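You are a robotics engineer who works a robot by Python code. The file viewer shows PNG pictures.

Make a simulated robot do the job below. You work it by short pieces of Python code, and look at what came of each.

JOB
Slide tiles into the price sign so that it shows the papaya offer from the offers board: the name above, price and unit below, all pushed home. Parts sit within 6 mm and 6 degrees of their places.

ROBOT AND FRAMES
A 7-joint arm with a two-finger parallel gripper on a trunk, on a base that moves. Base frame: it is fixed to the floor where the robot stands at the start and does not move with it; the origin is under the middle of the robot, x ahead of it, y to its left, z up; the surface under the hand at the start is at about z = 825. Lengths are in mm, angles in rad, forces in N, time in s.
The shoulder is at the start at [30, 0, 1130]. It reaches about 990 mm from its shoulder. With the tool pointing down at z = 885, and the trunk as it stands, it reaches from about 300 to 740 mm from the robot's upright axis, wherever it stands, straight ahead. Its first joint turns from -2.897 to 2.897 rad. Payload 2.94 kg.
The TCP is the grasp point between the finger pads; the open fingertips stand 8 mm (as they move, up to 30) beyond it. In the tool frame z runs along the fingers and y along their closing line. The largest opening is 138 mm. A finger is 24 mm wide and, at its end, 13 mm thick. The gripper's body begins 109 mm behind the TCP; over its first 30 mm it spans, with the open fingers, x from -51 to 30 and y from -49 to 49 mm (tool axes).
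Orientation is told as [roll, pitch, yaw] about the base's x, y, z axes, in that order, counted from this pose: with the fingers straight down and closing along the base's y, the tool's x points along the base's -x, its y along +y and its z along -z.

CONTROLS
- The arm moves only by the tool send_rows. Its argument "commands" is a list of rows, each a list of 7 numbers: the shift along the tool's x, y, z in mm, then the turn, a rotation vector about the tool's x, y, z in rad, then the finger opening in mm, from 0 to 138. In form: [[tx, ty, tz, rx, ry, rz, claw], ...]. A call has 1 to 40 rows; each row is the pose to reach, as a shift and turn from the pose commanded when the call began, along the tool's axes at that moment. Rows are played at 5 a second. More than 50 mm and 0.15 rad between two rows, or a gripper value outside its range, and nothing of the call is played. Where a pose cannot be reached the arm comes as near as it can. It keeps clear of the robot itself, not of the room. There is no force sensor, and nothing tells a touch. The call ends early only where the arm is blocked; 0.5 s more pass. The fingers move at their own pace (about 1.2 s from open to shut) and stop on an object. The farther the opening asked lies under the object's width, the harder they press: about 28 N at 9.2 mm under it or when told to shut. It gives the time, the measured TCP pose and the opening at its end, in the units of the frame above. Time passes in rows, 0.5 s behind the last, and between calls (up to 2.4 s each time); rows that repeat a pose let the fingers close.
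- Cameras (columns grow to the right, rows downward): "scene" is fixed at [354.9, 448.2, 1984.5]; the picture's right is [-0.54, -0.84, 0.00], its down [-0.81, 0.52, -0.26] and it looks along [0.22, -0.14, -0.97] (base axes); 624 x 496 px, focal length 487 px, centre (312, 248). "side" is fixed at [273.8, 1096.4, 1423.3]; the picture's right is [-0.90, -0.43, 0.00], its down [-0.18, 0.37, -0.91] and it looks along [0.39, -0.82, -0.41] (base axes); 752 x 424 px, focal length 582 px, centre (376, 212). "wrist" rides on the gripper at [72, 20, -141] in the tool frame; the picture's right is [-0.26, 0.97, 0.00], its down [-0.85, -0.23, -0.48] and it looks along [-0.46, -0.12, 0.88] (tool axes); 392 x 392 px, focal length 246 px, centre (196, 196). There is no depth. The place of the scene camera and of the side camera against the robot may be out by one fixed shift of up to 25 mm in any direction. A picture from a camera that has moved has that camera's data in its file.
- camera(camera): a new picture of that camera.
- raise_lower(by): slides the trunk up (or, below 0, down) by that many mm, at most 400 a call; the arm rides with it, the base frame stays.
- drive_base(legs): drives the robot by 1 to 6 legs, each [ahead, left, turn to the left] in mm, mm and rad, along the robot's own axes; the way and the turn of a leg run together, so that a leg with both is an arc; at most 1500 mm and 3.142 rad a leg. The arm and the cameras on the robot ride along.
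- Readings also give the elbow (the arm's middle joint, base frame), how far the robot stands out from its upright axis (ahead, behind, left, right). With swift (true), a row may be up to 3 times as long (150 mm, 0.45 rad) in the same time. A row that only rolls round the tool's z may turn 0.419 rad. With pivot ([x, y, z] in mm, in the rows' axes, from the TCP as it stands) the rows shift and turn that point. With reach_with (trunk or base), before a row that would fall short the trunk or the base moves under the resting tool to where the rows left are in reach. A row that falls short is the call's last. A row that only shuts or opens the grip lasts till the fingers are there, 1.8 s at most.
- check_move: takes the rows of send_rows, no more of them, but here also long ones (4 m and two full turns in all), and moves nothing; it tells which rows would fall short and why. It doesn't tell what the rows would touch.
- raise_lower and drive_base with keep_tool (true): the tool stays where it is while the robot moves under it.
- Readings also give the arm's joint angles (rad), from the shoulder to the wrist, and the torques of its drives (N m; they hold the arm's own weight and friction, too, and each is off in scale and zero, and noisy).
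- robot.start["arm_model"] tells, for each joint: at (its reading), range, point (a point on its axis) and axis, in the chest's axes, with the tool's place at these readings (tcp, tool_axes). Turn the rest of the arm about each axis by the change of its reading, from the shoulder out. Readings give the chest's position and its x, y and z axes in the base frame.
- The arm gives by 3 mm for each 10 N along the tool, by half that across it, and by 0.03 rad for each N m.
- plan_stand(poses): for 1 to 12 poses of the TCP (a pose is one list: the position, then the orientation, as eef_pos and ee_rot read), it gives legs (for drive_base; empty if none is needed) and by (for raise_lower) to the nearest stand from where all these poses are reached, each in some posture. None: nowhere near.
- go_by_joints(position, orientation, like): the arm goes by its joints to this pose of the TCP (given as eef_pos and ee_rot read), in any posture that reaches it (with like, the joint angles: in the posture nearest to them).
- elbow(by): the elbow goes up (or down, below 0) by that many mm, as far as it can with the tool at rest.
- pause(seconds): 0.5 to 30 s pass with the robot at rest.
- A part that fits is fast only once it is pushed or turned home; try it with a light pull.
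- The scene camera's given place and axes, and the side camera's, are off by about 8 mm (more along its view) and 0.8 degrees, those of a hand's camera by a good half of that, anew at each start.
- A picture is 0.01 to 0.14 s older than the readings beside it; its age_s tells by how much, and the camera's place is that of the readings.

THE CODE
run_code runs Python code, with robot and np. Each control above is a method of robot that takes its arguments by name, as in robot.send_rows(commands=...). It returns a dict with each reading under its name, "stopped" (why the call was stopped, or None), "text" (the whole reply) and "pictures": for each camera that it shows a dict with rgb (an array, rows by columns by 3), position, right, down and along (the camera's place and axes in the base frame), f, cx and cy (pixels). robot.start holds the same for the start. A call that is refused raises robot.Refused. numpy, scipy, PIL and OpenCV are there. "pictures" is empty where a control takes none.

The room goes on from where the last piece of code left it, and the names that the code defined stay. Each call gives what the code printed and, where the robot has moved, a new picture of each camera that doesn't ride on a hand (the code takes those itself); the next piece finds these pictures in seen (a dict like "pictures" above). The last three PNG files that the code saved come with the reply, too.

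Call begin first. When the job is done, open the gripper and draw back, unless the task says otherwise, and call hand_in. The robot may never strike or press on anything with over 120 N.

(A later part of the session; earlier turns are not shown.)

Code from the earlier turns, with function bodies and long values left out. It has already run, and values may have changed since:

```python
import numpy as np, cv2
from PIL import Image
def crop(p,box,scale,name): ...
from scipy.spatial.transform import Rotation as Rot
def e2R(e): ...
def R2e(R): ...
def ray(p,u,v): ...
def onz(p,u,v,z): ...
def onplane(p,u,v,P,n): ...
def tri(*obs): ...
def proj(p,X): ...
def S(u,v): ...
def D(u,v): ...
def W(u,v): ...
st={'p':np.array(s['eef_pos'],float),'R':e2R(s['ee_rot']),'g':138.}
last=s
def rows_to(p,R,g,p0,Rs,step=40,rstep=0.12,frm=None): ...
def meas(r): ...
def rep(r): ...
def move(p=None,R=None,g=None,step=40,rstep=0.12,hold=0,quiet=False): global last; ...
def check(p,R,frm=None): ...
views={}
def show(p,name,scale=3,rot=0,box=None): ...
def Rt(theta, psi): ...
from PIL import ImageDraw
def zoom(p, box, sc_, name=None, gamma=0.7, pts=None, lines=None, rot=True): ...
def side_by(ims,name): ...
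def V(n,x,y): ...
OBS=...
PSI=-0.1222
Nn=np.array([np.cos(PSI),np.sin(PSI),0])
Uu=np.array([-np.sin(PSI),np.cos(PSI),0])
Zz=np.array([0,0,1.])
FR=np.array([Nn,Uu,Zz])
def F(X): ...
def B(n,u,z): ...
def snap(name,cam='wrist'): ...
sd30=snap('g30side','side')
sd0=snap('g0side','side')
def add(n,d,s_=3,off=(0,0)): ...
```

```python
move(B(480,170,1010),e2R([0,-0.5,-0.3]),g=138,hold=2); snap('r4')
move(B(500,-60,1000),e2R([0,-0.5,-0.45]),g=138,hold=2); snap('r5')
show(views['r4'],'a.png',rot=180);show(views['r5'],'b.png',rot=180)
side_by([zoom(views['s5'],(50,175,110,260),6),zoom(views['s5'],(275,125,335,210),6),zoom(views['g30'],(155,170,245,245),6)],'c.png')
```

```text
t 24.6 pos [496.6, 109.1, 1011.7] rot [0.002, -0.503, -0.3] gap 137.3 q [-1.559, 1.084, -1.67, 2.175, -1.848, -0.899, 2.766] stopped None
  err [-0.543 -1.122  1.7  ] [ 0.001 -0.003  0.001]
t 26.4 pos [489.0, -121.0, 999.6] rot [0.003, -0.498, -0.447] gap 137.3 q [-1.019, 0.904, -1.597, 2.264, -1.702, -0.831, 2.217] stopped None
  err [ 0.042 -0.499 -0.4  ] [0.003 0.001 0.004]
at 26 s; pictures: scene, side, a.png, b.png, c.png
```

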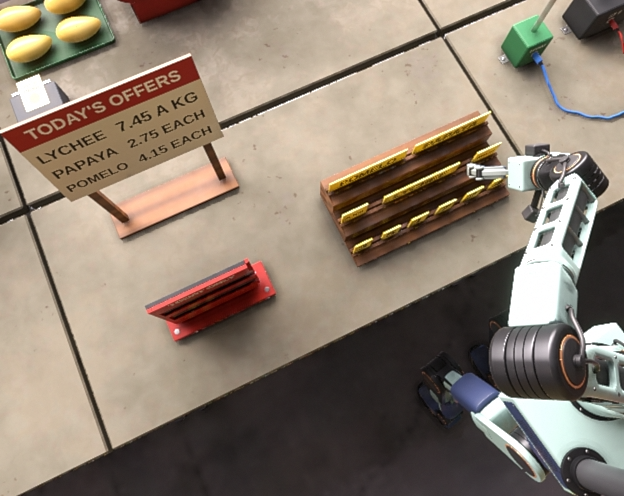

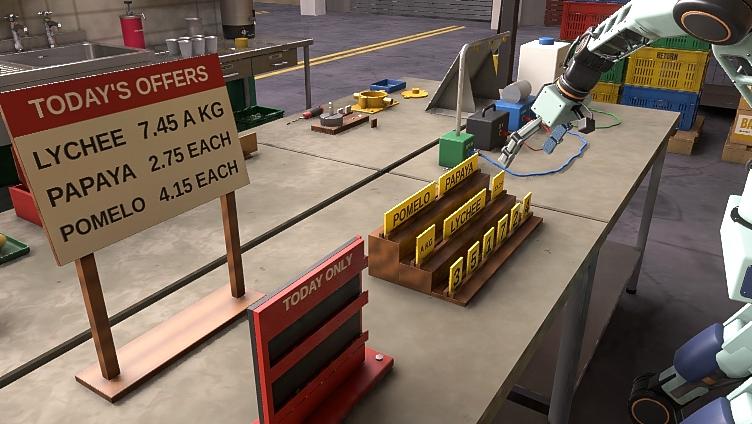

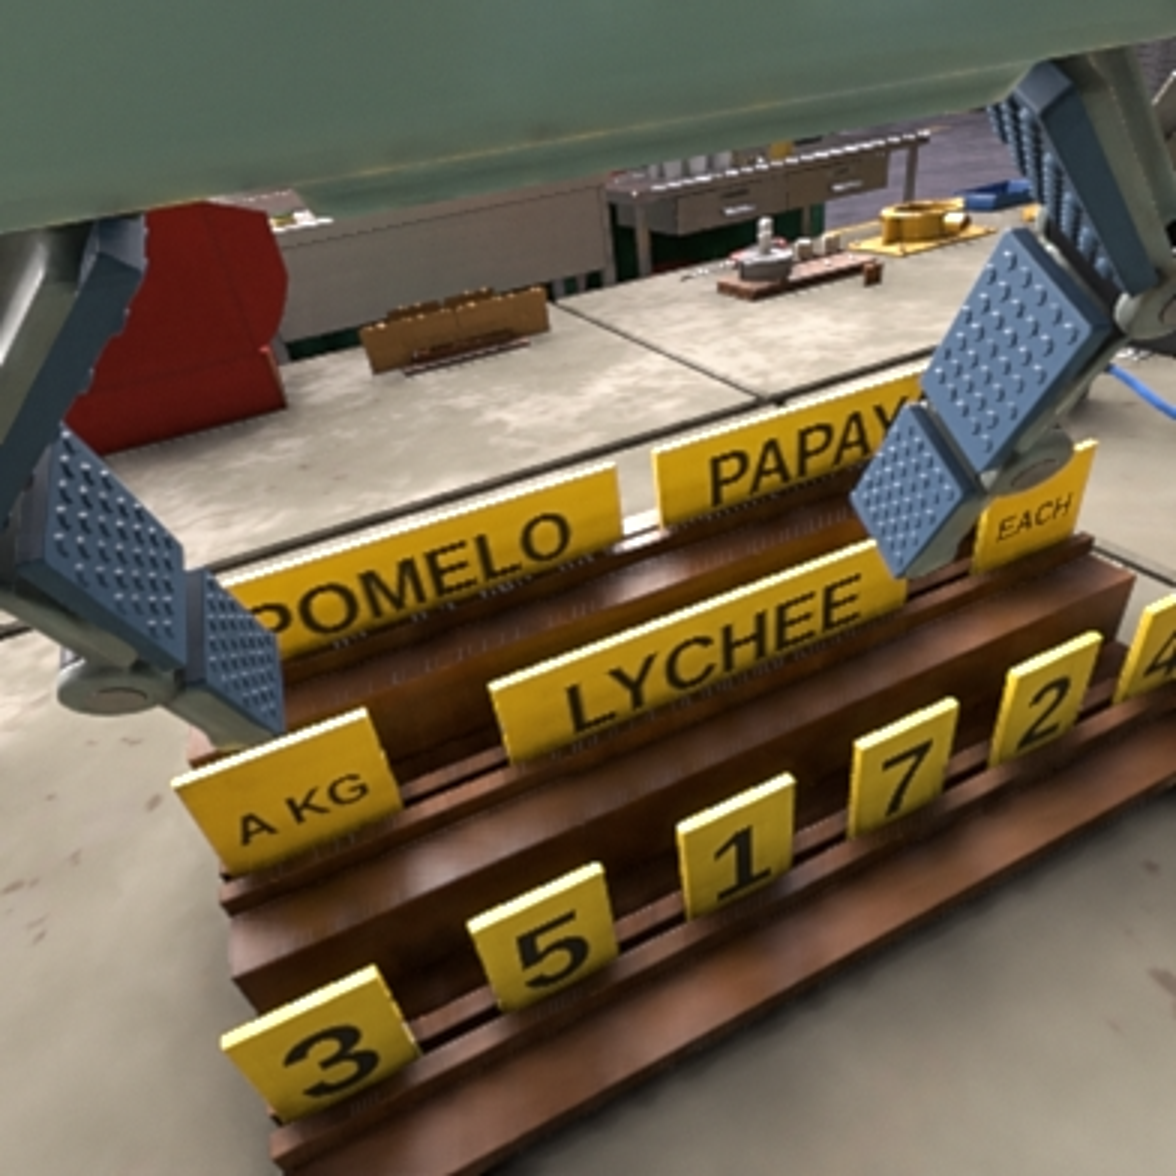

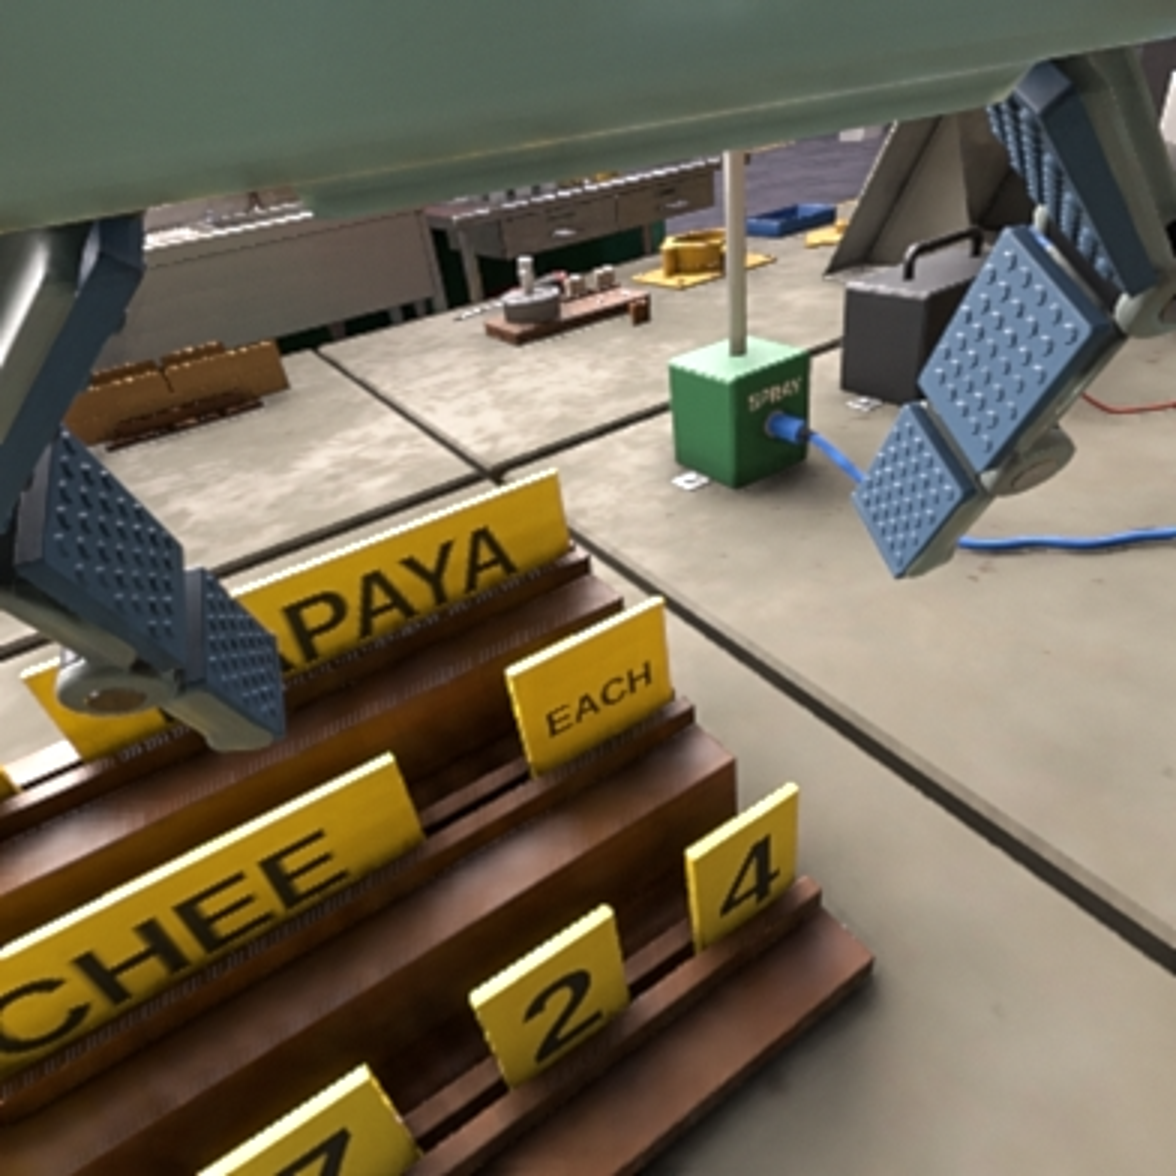

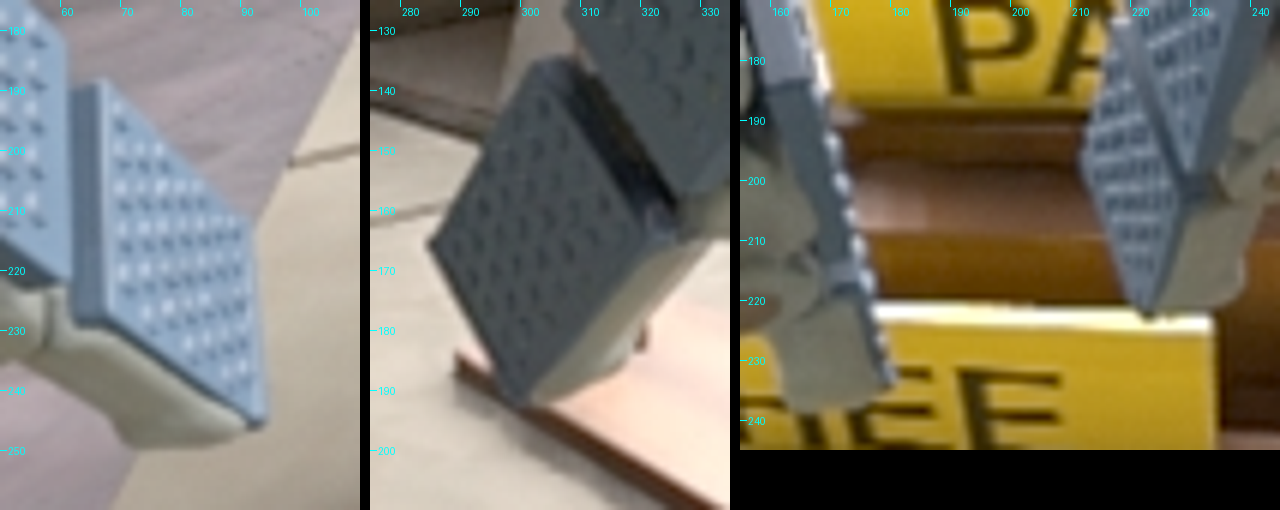

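```python
add('r4',dict(PoR=(614,463),PaL=(653,450),KgL=(174,783),KgR=(364,709),LyL=(489,685),EaR=(1096,441),d3L=(222,1042),d3R=(375,967),d5L=(469,924),d5R=(599,864),d1L=(677,827),d1R=(792,775),d7L=(855,742),d7R=(955,699),d2L=(1008,672),d2R=(1099,633)))
add('r5',dict(PaL=(22,672),PaR=(555,469),LyR=(391,755),EaL=(507,671),EaR=(661,598),d7R=(366,1067),d2L=(472,997),d2R=(609,906),d4L=(688,851),d4R=(795,785)))
add('r1',dict(KgR=(715,790),d3L=(497,839),d3R=(542,913)))
add('r3',dict(d4R=(1084,935)))
add('g30',dict(PoL=(73,489),PaR=(1006,472),KgR=(119,630),LyL=(218,653)))
from scipy.optimize import least_squares
vn=sorted({a[0] for o in OBS.values() for a in o}); pn=list(OBS)
CR0=np.mean([views[n]['cR'].T@np.array([views[n]['right'],views[n]['down'],views[n]['along']]).T for n in vn],0)
CR0=Rot.from_matrix(CR0).as_matrix(); CP0=np.array([72,20,-141.])
CP0=np.mean([views[n]['tR'].T@(views[n]['position']-views[n]['tp']) for n in vn],0); print(CP0,CR0)
def camR(p): return Rot.from_matrix(np.array([p['right'],p['down'],p['along']]).T).as_matrix()
f0=245.5
def pr(Xc,f=f0): return np.array([196-f*Xc[0]/Xc[2],196-f*Xc[1]/Xc[2]])   # rotated px
FING=[(+1,69,'t138',(94.3,245.8)),(-1,69,'t138',(91.8,210.8)),(+1,-69,'t138',(299,192.6)),(-1,-69,'t138',(284.3,165.5)),
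      (+1,69,'b138',(67.3,228.3)),(-1,69,'b138',(67,188.3)),(+1,-69,'b138',(320.8,164)),(-1,-69,'b138',(302.5,135.5)),
      (+1,15.15,'t30',(180.3,234.3)),(+1,-15.15,'t30',(222.3,222.5)),(-1,-15.15,'t30',(211.7,197)),(+1,0,'t0',(202,227.7))]
def resid(x,useF=True):
    dp,dr=x[:3],x[3:6]; f=f0+x[6]; wv=x[7]; zt=dict(t138=x[8],b138=x[9],t30=x[10],t0=x[11]); i=12
    dv=x[i:i+6*len(vn)].reshape(-1,6); P=x[i+6*len(vn):].reshape(-1,3)
    dR=Rot.from_rotvec(dr).as_matrix(); r=[]
    C={}
    for j,n in enumerate(vn):
        Rc=camR(views[n]); Rtool=Rc@CR0.T
        C[n]=(views[n]['position']+Rtool@dp+dv[j,:3], Rot.from_rotvec(dv[j,3:]).as_matrix()@Rc@dR)
    for j,k in enumerate(pn):
        for n,a,b in OBS[k]:
            r+=list((pr(C[n][1].T@(P[j]-C[n][0]),f)-[a,b])/0.4)
    if useF:
        for sx,y,k,uv in FING:
            r+=list((pr((CR0@dR).T@(np.array([sx*wv,y,zt[k]])-CP0-dp),f)-uv)/0.7)
    r+=list((dv[:,:3]/0.5).ravel())+list((dv[:,3:]/0.0015).ravel())+list(dp/4)+list(dr/0.01)+[x[6]/1.0,(wv-11.5)/1,(x[8]-8)/1.0]
    return np.array(r)
P0=np.array([tri(*[V(*a) for a in OBS[k]])[0] for k in pn])
x0=np.r_[np.zeros(7),11.5,8,-15,28,28,np.zeros(6*len(vn)),P0.ravel()]
for useF in (False,True):
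    sol=least_squares(resid,x0,args=(useF,),x_scale='jac',loss='soft_l1'); x=sol.x
    print('useF',useF,'dp',x[:3],'dr',x[3:6],'df',x[6],'w,z',x[7:12],'rms',np.sqrt(np.mean(sol.fun**2)))
dv=x[12:12+6*len(vn)].reshape(-1,6); PT=dict(zip(pn,x[12+6*len(vn):].reshape(-1,3)))
for n,d in zip(vn,dv): print(n,d)
for k in pn: print(k,F(PT[k]))
DP,DR=x[:3].copy(),Rot.from_rotvec(x[3:6]).as_matrix();DF=x[6]
```

```text
[  72.297   19.5   -141.712] [[-0.262 -0.848 -0.46 ]
 [ 0.965 -0.231 -0.124]
 [-0.001 -0.476  0.879]]
useF False dp [-0.342  0.037 -1.102] dr [0.002 0.003 0.007] df -0.20829606746451393 w,z [ 11.5     8.     46.486 105.078  26.435] rms 0.7789142262770232
useF True dp [-1.358 -0.087 -0.526] dr [0.003 0.003 0.007] df -0.7696463368267422 w,z [ 11.413   4.148 -29.097  23.336  21.479] rms 0.8522182100489712
g30 [ 0.094  0.152  0.36   0.001 -0.001  0.   ]
r1 [ 0.045 -0.559 -0.211 -0.002  0.     0.   ]
r2 [-0.324 -0.11   0.198  0.001  0.    -0.   ]
r3 [ 0.301 -0.075 -0.56  -0.001  0.    -0.   ]
r4 [-0.236  0.077  0.348 -0.    -0.     0.   ]
r5 [-0.003  0.402 -0.271  0.     0.001  0.001]
s1 [ 0.271 -0.004  0.081 -0.    -0.001 -0.   ]
s2 [-0.412 -0.014 -0.484 -0.     0.001 -0.   ]
s3 [ 0.306 -0.212 -1.123 -0.     0.001 -0.   ]
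s4 [ 0.049 -0.091  0.155 -0.    -0.001 -0.   ]
s5 [-0.28  -0.093  0.289  0.    -0.     0.   ]
s6 [0.046 1.018 0.403 0.001 0.    0.   ]
s7 [-0.028 -0.128  0.241 -0.    -0.    -0.   ]
s8 [ 0.091  0.09  -0.17   0.     0.     0.   ]
A [ 545.837  525.22  1043.768]
B [526.898 526.326 997.863]
C [ 527.643  526.426 1014.779]
boltR [511.921 518.949 839.329]
boltL [511.974 749.325 839.593]
hdrTR [ 528.555  534.529 1043.476]
midB [527.031 526.194 936.661]
PoL [642.835 291.623 961.813]
PoR [642.575  93.885 961.2  ]
PaL [644.106  73.127 960.857]
KgL [573.299 293.3   930.717]
LyL [573.67  183.672 920.737]
LyR [572.828 -16.369 921.447]
EaL [573.728 -61.831 930.213]
EaR [ 571.278 -126.295  931.405]
d5L [503.028 218.711 891.832]
d5R [504.014 173.669 890.534]
d1L [503.116 144.476 891.398]
d1R [503.334  97.853 890.986]
d7L [503.402  69.575 890.874]
d7R [502.596  23.767 892.334]
d2L [503.765  -6.33  889.35 ]
d2R [502.13  -51.349 892.215]
d4L [503.06  -81.578 889.544]
KgR [574.624 229.258 930.874]
d3L [503.226 293.646 890.769]
d3R [502.354 248.542 893.881]
PaR [ 644.255 -127.491  959.92 ]
d4R [ 504.257 -128.24   887.218]
at 26 s; pictures: none, as the robot has not moved
```

```python
def cam(p,dv_=None):
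    q=dict(p); Rc=camR(p); Rtool=Rc@CR0.T
    pos=p['position']+Rtool@DP; R=Rc@DR
    if dv_ is not None: pos=pos+dv_[:3]; R=Rot.from_rotvec(dv_[3:]).as_matrix()@R
    q.update(position=pos,right=R[:,0],down=R[:,1],along=R[:,2],f=f0+DF); return q
CV={n:cam(views[n],d) for n,d in zip(vn,dv)}
def rect(p,axis,val,ra,rb,s_=10,gamma=0.7,tick=5,flip=False):
    # plane axis ('u' -> image n right, z up ; 'n' -> image u left, z up ; 'z' -> image u left, n up)
    a=np.arange(ra[0],ra[1],1/s_)+0.5/s_; b=np.arange(rb[1],rb[0],-1/s_)-0.5/s_
    if axis in 'nz': a=a[::-1]
    A,Bb=np.meshgrid(a,b); c=np.full_like(A,val)
    Q={'u':(A,c,Bb),'n':(c,A,Bb),'z':(Bb,A,c)}[axis]
    X=np.stack(Q,-1).reshape(-1,3)@FR
    uv=proj(p,X).reshape(A.shape+(2,)).astype(np.float32)-0.5
    im=cv2.remap(p['rgb'],uv[...,0],uv[...,1],cv2.INTER_CUBIC)
    im=Image.fromarray((255*(im/255.)**gamma).astype(np.uint8)); d=ImageDraw.Draw(im)
    for t in range(int(np.ceil(ra[0]/tick))*tick,int(ra[1])+1,tick):
        X_=(t-ra[0])*s_ if axis=='u' else (ra[1]-t)*s_
        d.line([(X_,0),(X_,8)],fill=(0,255,255)); d.text((X_+2,8),str(t),fill=(0,255,255))
        for t2 in range(int(np.ceil(rb[0]/tick))*tick,int(rb[1])+1,tick):
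            Y=(rb[1]-t2)*s_; d.point([(X_,Y),(X_+1,Y),(X_,Y+1),(X_+1,Y+1)],fill=(0,255,255))
    for t in range(int(np.ceil(rb[0]/tick))*tick,int(rb[1])+1,tick):
        Y=(rb[1]-t)*s_; d.line([(0,Y),(8,Y)],fill=(0,255,255)); d.text((10,Y-5),str(t),fill=(0,255,255))
    return im
side_by([rect(CV[n],'u',526,(518,552),(925,1025),10) for n in ['s4','s5','s6']],'a.png')
side_by([rect(CV[n],'u',526,(518,552),(865,965),10) for n in ['s6','s7','s8']],'b.png')
rect(CV['s2'],'n',528,(510,760),(830,1050),5,tick=10).save('c.png')
```

```text
at 26 s; pictures: a.png, b.png, c.png
```

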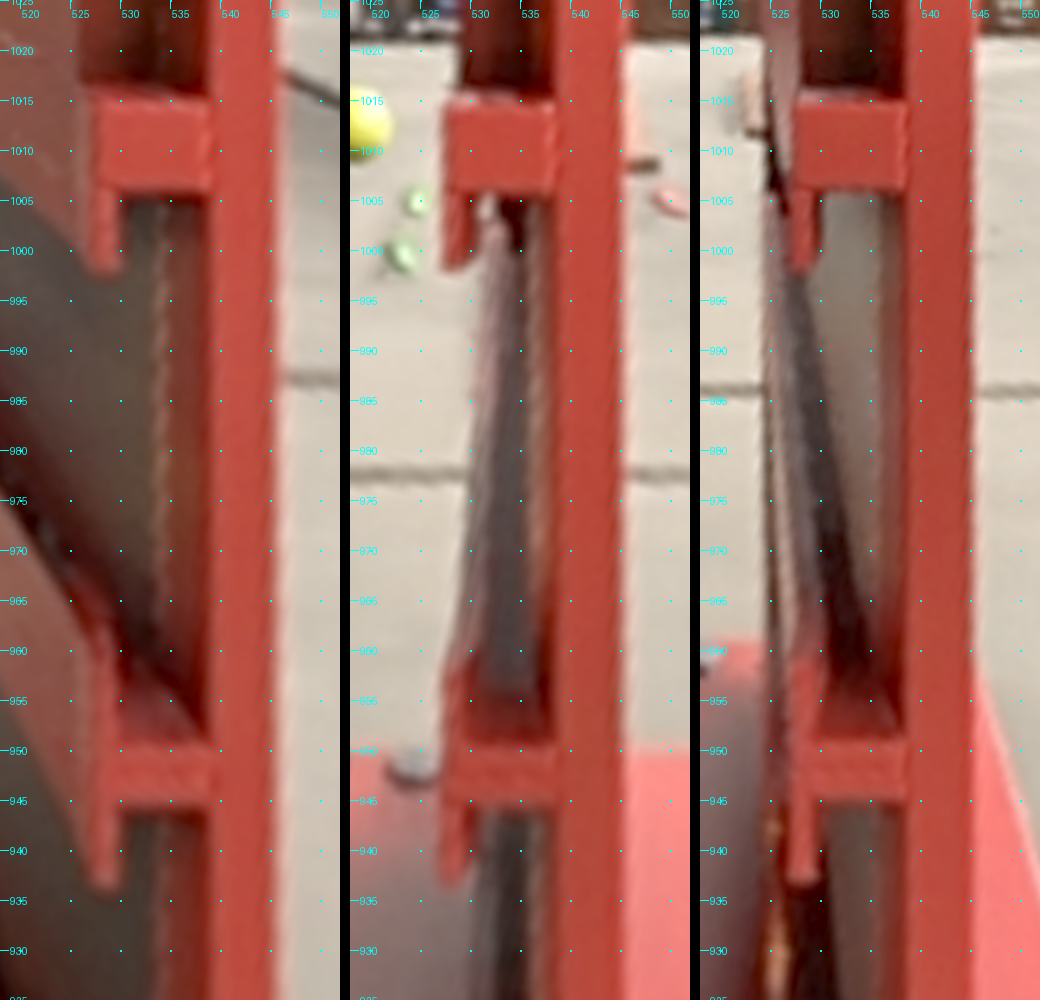

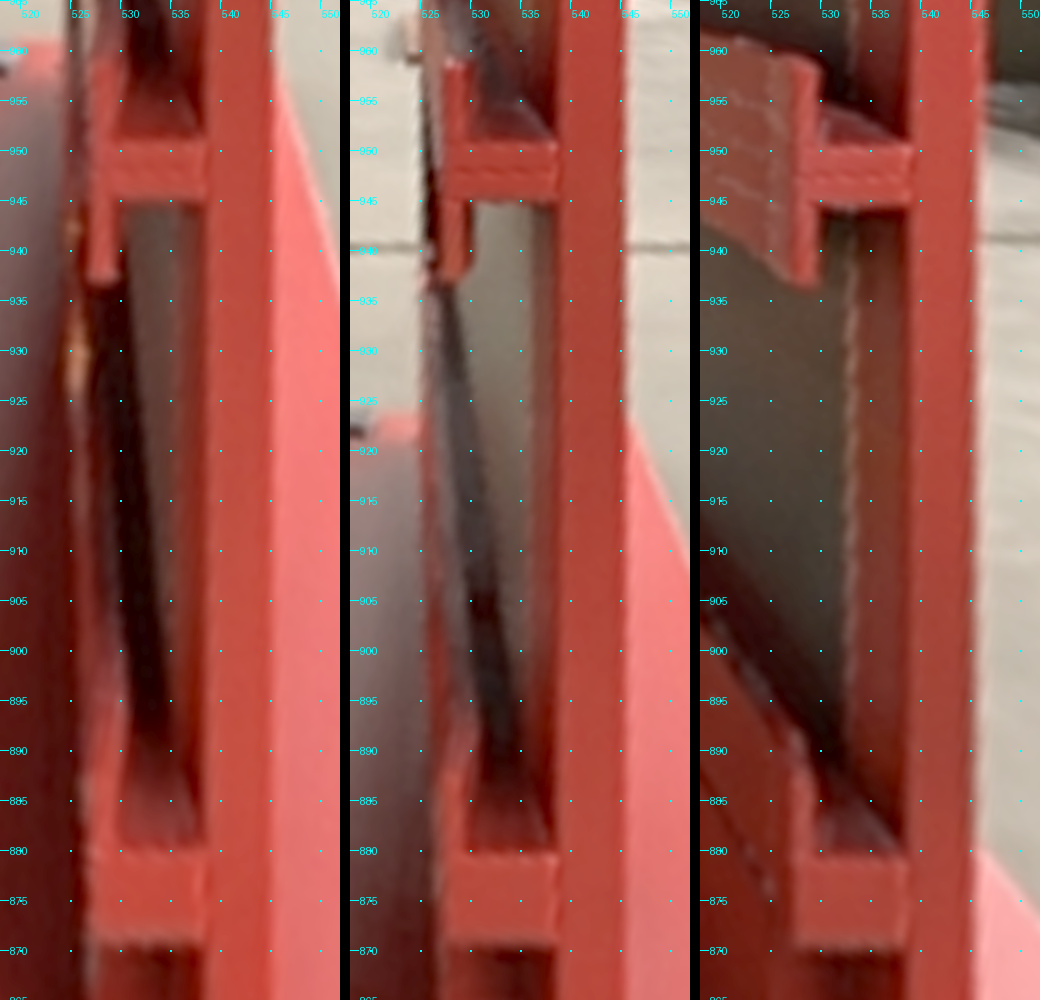

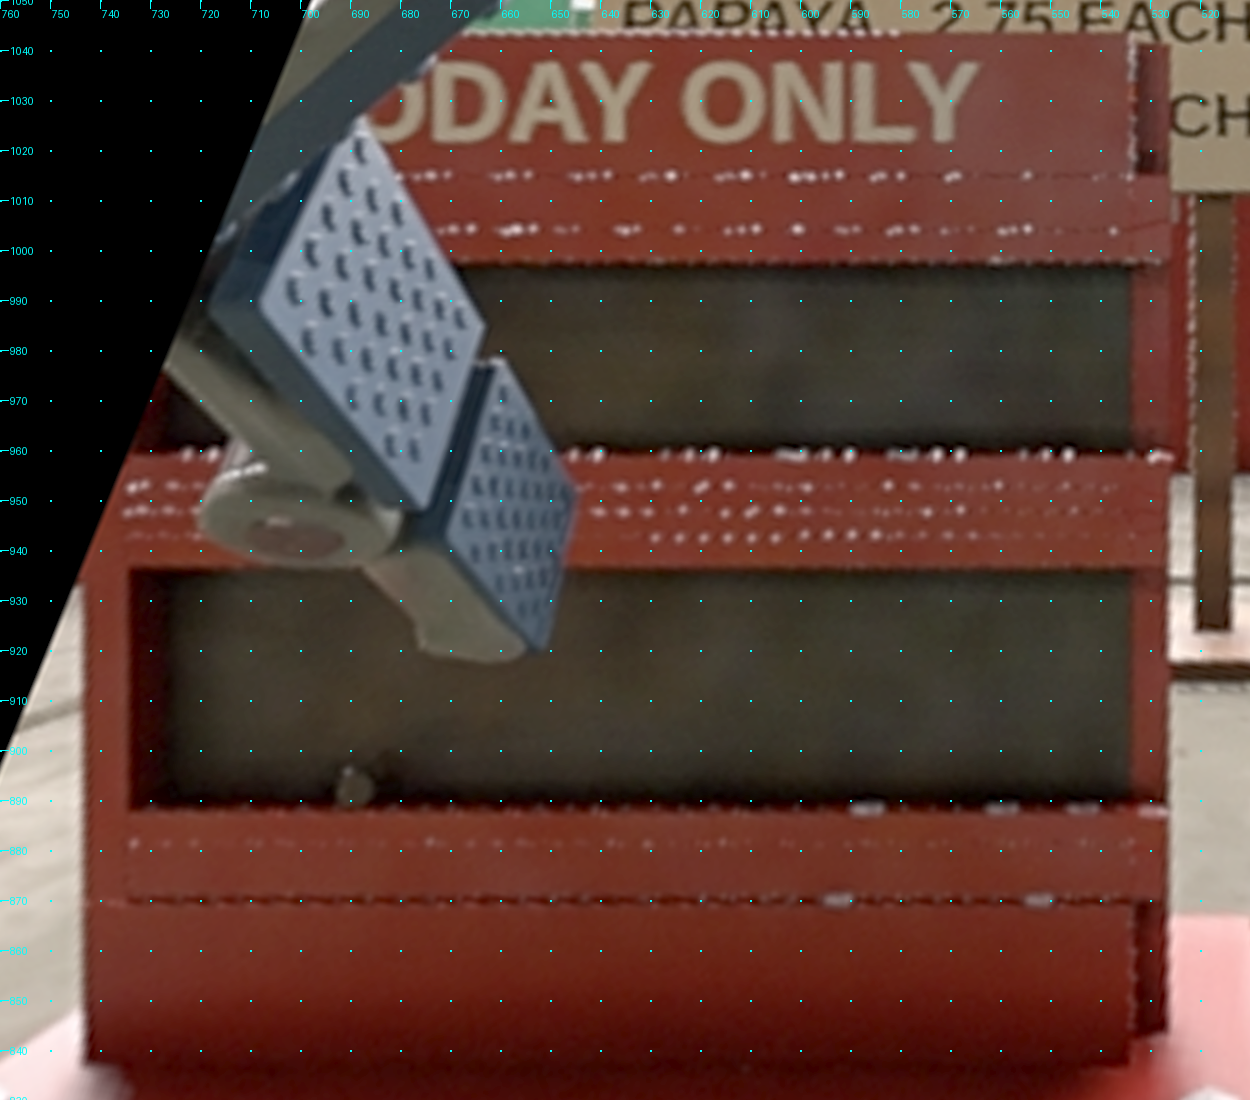

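```python
def stack(ims,name):
    H=sum(i.height for i in ims)+10*(len(ims)-1);W_=max(i.width for i in ims)
    o=Image.new('RGB',(W_,H));y=0
    for i in ims: o.paste(i,(0,y));y+=i.height+10
    o.save(name)
stack([rect(CV[n],'n',641,(-140,90),(900,970),5,tick=10) for n in ['g30','r2','r5']],'a.png')
stack([rect(CV[n],'n',501,(-140,90),(825,900),5,tick=10) for n in ['g30','r2','r5']],'b.png')
check(B(643,-60,1050),Rt(0.5,PSI))
check(B(643,-60,955),Rt(0.5,PSI))
print(last['elbow'])
```

```text
every row is in reach
every row is in reach
[207.0, 221.2, 1353.4]
at 26 s; pictures: scene, side, a.png, b.png
```

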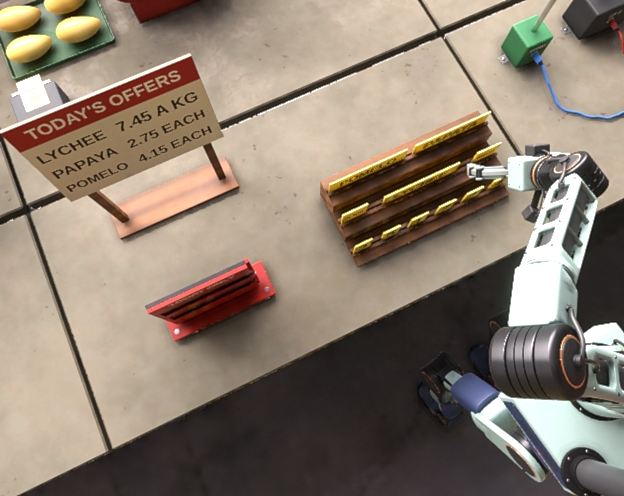

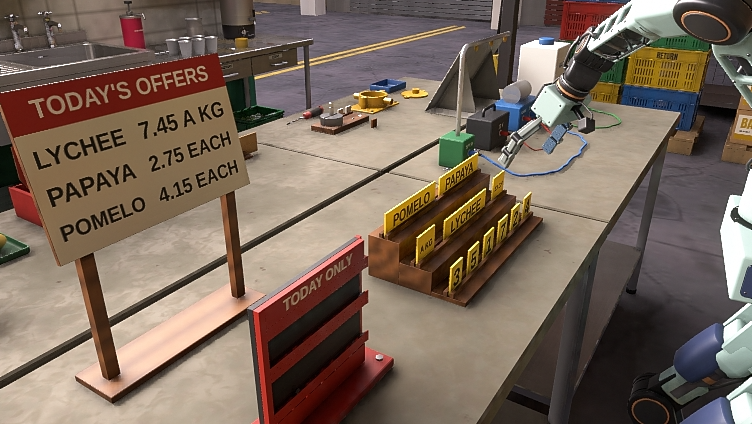

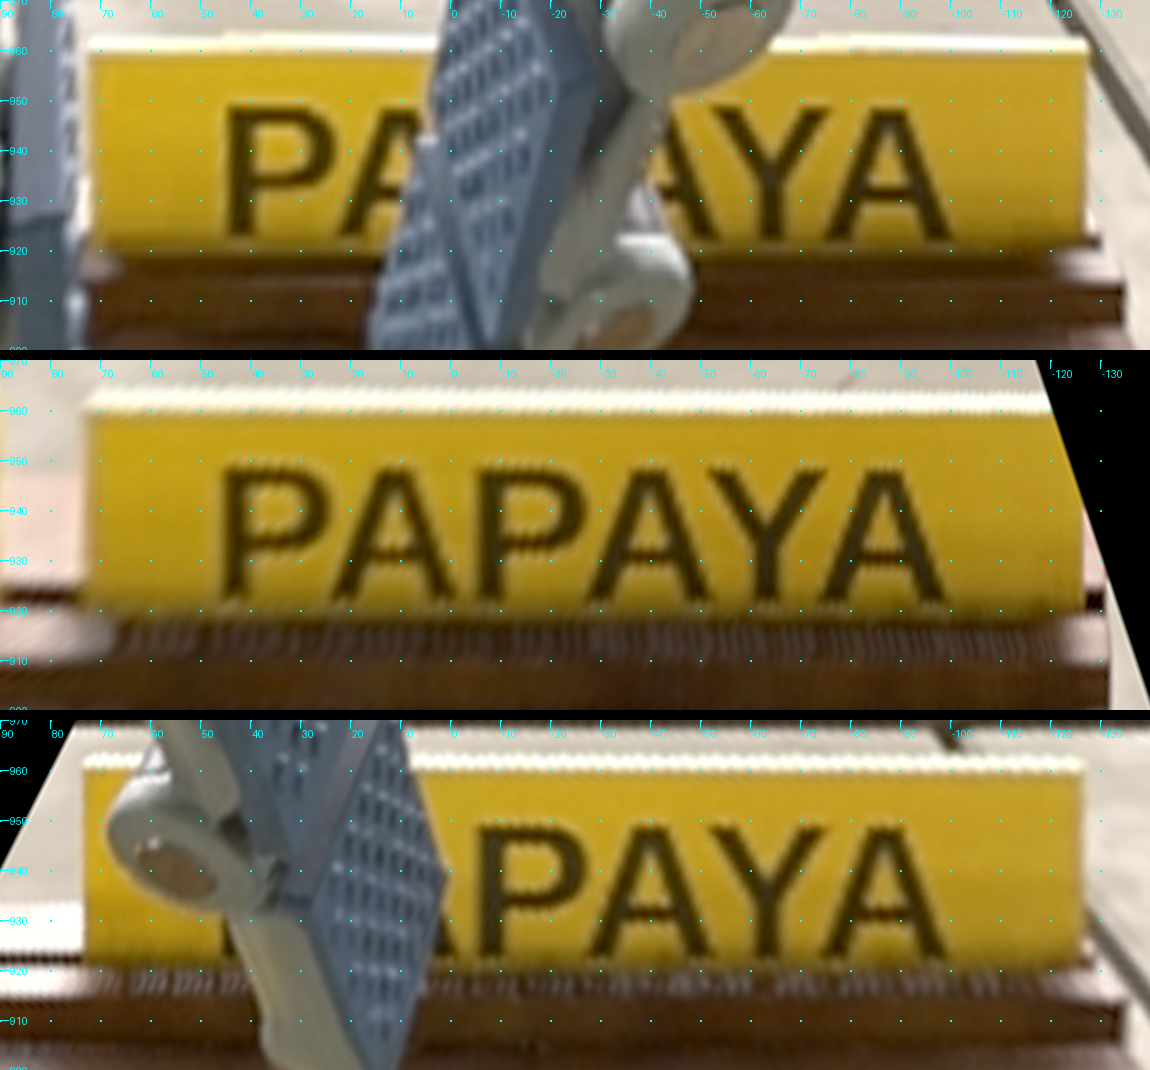

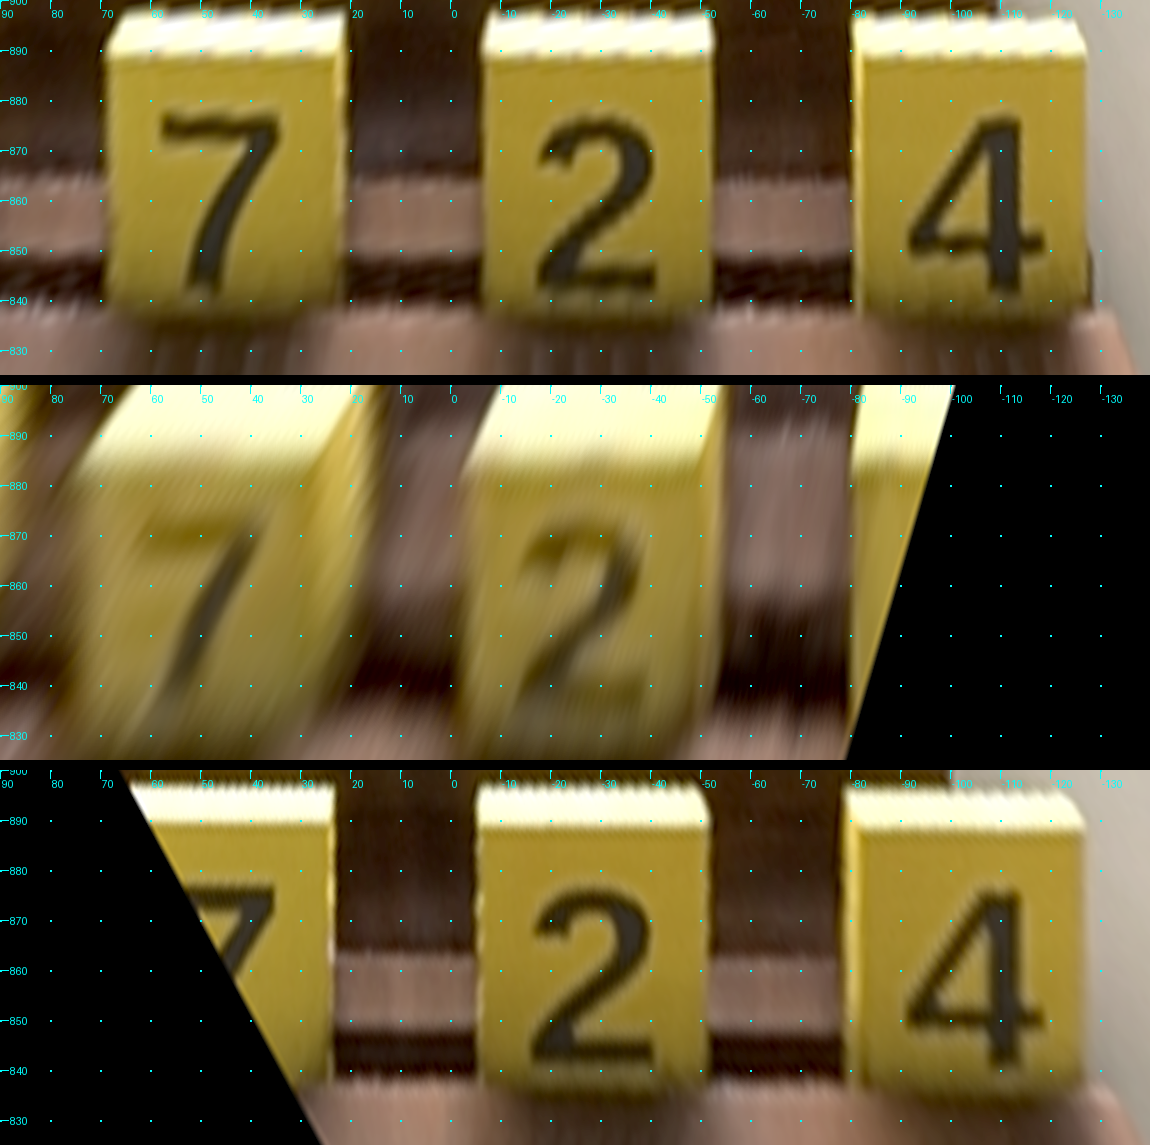

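```python
TH=0.5; RG=Rt(TH,PSI)
move(B(540,-60,1060),e2R([0,-0.5,0.5]),g=22,quiet=True)
move(B(643,-63,1060),RG,quiet=True)
move(B(643,-63,995),RG,hold=2); p=cam(snap('p1'))
def boxl(n0,n1,u0,u1,z0,z1):
    c=lambda n,u,z:B(n,u,z)
    return [[c(n,u0,z0),c(n,u1,z0),c(n,u1,z1),c(n,u0,z1),c(n,u0,z0)] for n in (n0,n1)]
zoom(p,(100,60,300,392),3.5,'a.png',lines=boxl(641,645.5,-126.6,73.4,921,961))
print(last['elbow'])
```

```text
t 31.8 pos [630.3, -141.6, 995.0] rot [-0.003, -0.501, 1.448] gap 21.6 q [0.037, 1.07, -0.911, 1.025, -1.967, -1.681, 0.874] stopped None
  err [-0.226 -0.691  0.   ] [ 0.001 -0.003 -0.002]
[356.1, -41.3, 1283.3]
at 32 s; pictures: scene, side, a.png
```

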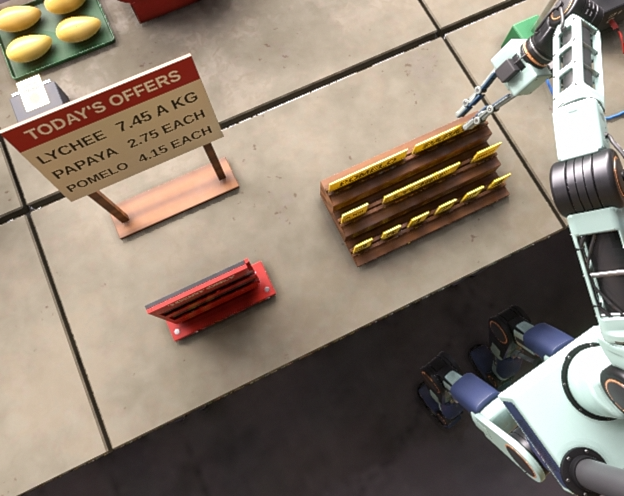

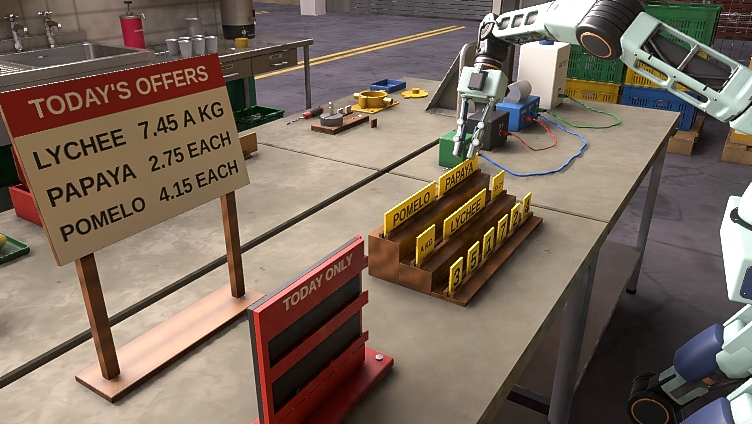

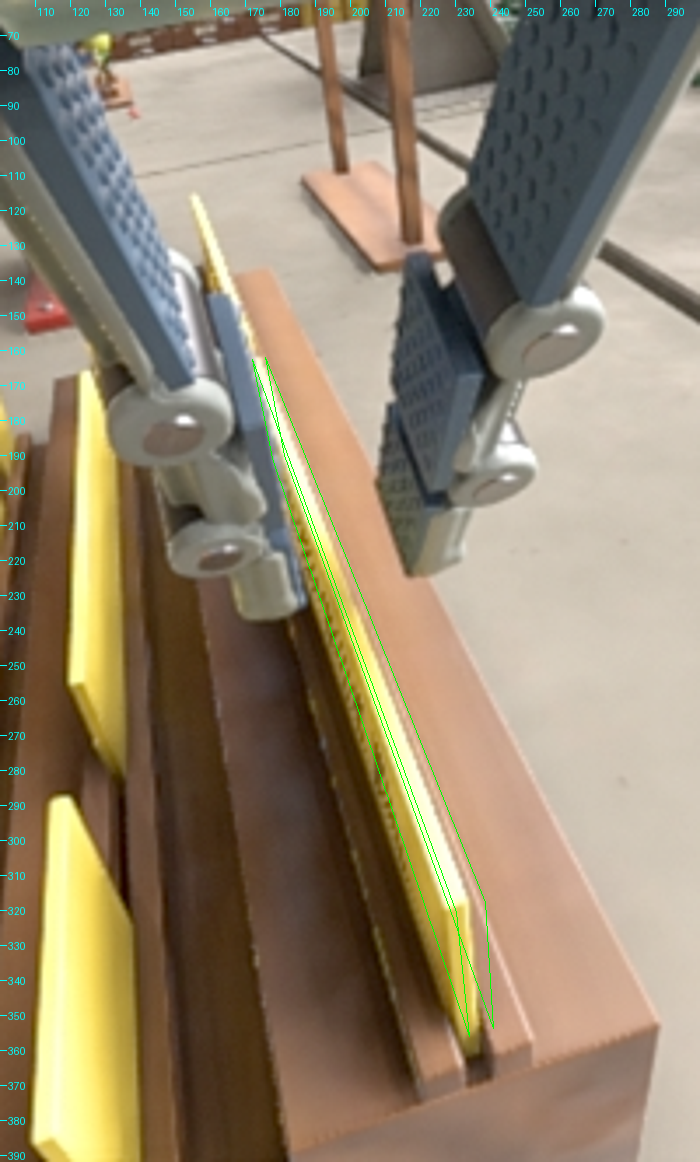

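```python
stack([rect(p,'z',961,(-140,100),(630,655),5,tick=5), rect(p,'z',921,(-140,100),(630,655),5,tick=5)],'a.png')
rect(p,'u',-126.6,(625,660),(905,970),12).save('b.png')
print(F(p['position']), p['cR'].T@(p['position']-p['cp']), Rot.from_matrix(camR(views['p1'])@CR0.T@RG.T).as_rotvec())
```

```text
[ 623.687 -193.091 1086.012] [  70.532   19.313 -142.239] [-0.002 -0.001 -0.   ]
at 32 s; pictures: a.png, b.png
```

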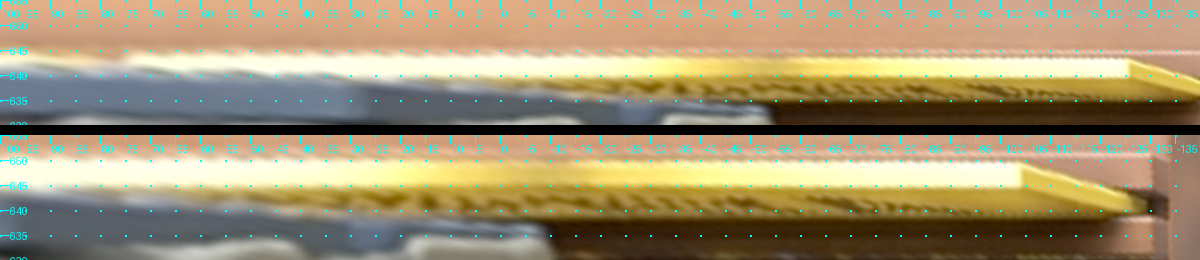

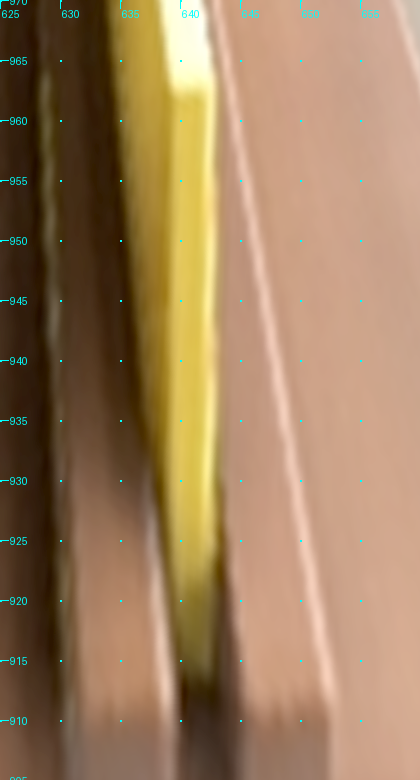

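```python
move(B(641.6,-63,957),RG,g=16,step=15,hold=2); p=cam(snap('p2'))
zoom(p,(100,60,300,392),3.5,'a.png',lines=boxl(639.5,643.5,-126.2,73.8,911,961))
zoom(snap('sd','side'),(420,110,520,210),8,'b.png',rot=False)
```

```text
t 32.9 pos [630.0, -142.0, 957.4] rot [-0.003, -0.501, 1.448] gap 15.6 q [0.033, 1.112, -0.892, 1.061, -1.951, -1.625, 0.831] stopped None
  err [ 0.864 -1.261  0.4  ] [ 0.001 -0.003 -0.002]
at 33 s; pictures: scene, side, a.png, b.png
```

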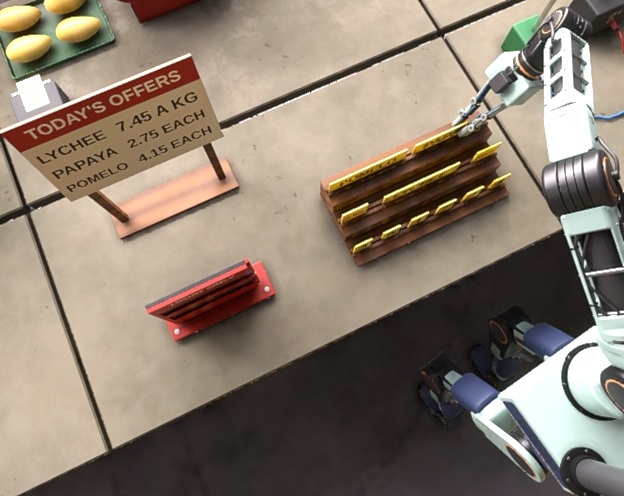

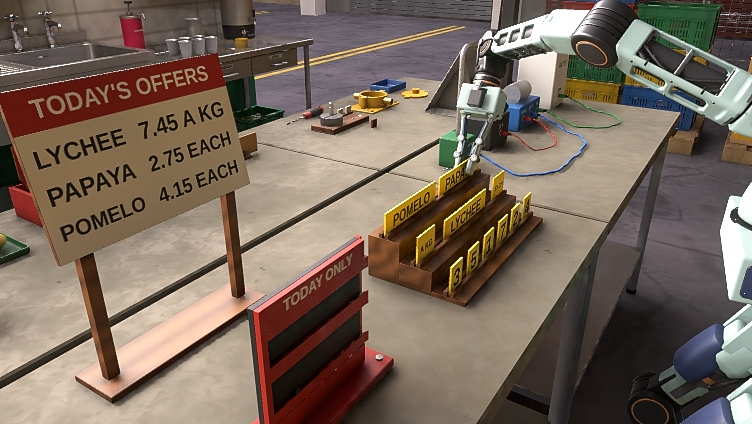

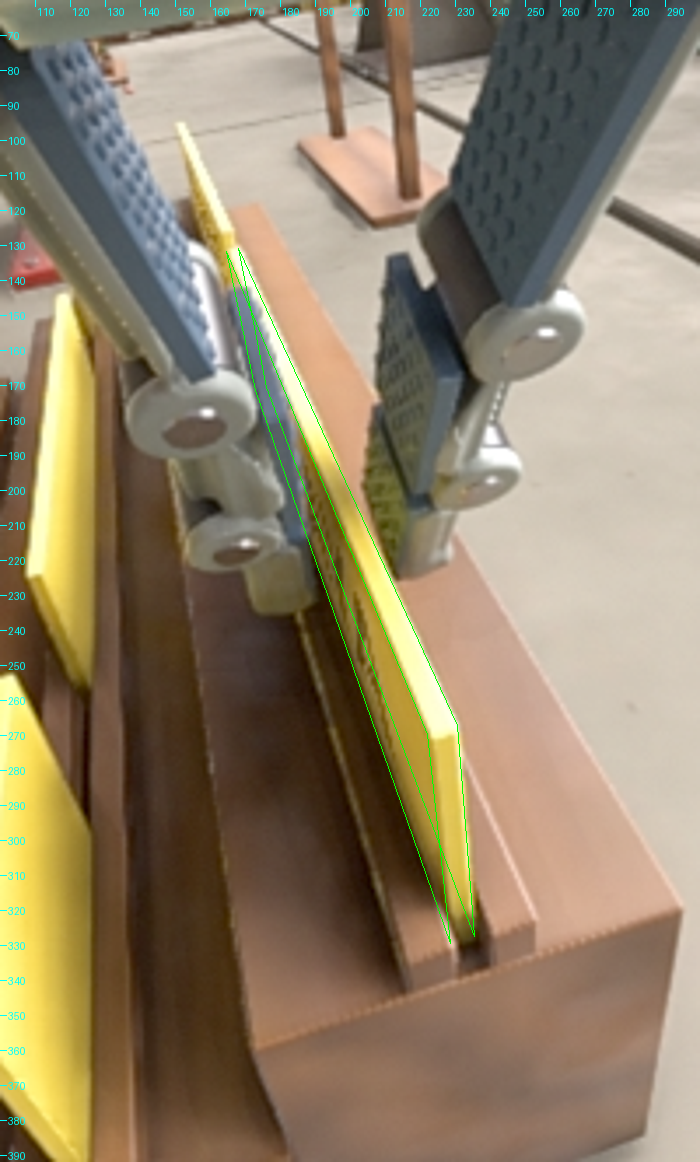

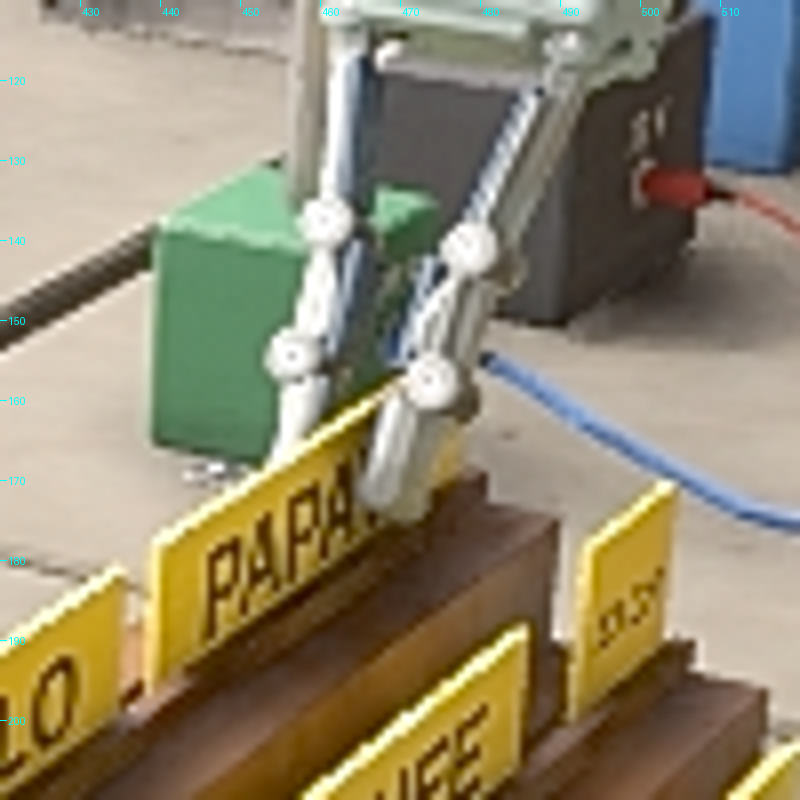

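```python
def toolcam(p):
    # camera in a frame fixed to the tool (use commanded pose, constant mount)
    q=dict(p); R=st['R']@CR0@DR
    q.update(position=st['p']+st['R']@(CP0+DP),right=R[:,0],down=R[:,1],along=R[:,2],f=f0+DF); return q
move(g=0,hold=3); p=toolcam(snap('p3'))
a=zoom(p,(130,90,270,360),4,lines=boxl(639.6,643.6,-126.2,73.8,911,961))
move(B(641.6,-63,982),RG,step=8,hold=2); p=toolcam(snap('p4'))
b=zoom(p,(130,90,270,360),4,lines=boxl(639.6,643.6,-126.2,73.8,936,986))
side_by([a,b],'a.png')
zoom(snap('sd','side'),(420,110,520,210),8,'b.png',rot=False)
```

```text
t 34.3 pos [629.4, -141.5, 957.0] rot [0.003, -0.502, 1.445] gap 4.1 q [0.033, 1.112, -0.894, 1.063, -1.951, -1.627, 0.833] stopped None
  err [ 0.264 -0.761  0.   ] [ 0.002  0.002 -0.002]
t 35.6 pos [629.0, -141.9, 983.3] rot [-0.002, -0.499, 1.448] gap 4.1 q [0.035, 1.08, -0.904, 1.042, -1.965, -1.66, 0.857] stopped None
  err [-0.136 -1.161  1.3  ] [-0.001 -0.002 -0.002]
at 36 s; pictures: scene, side, a.png, b.png
```

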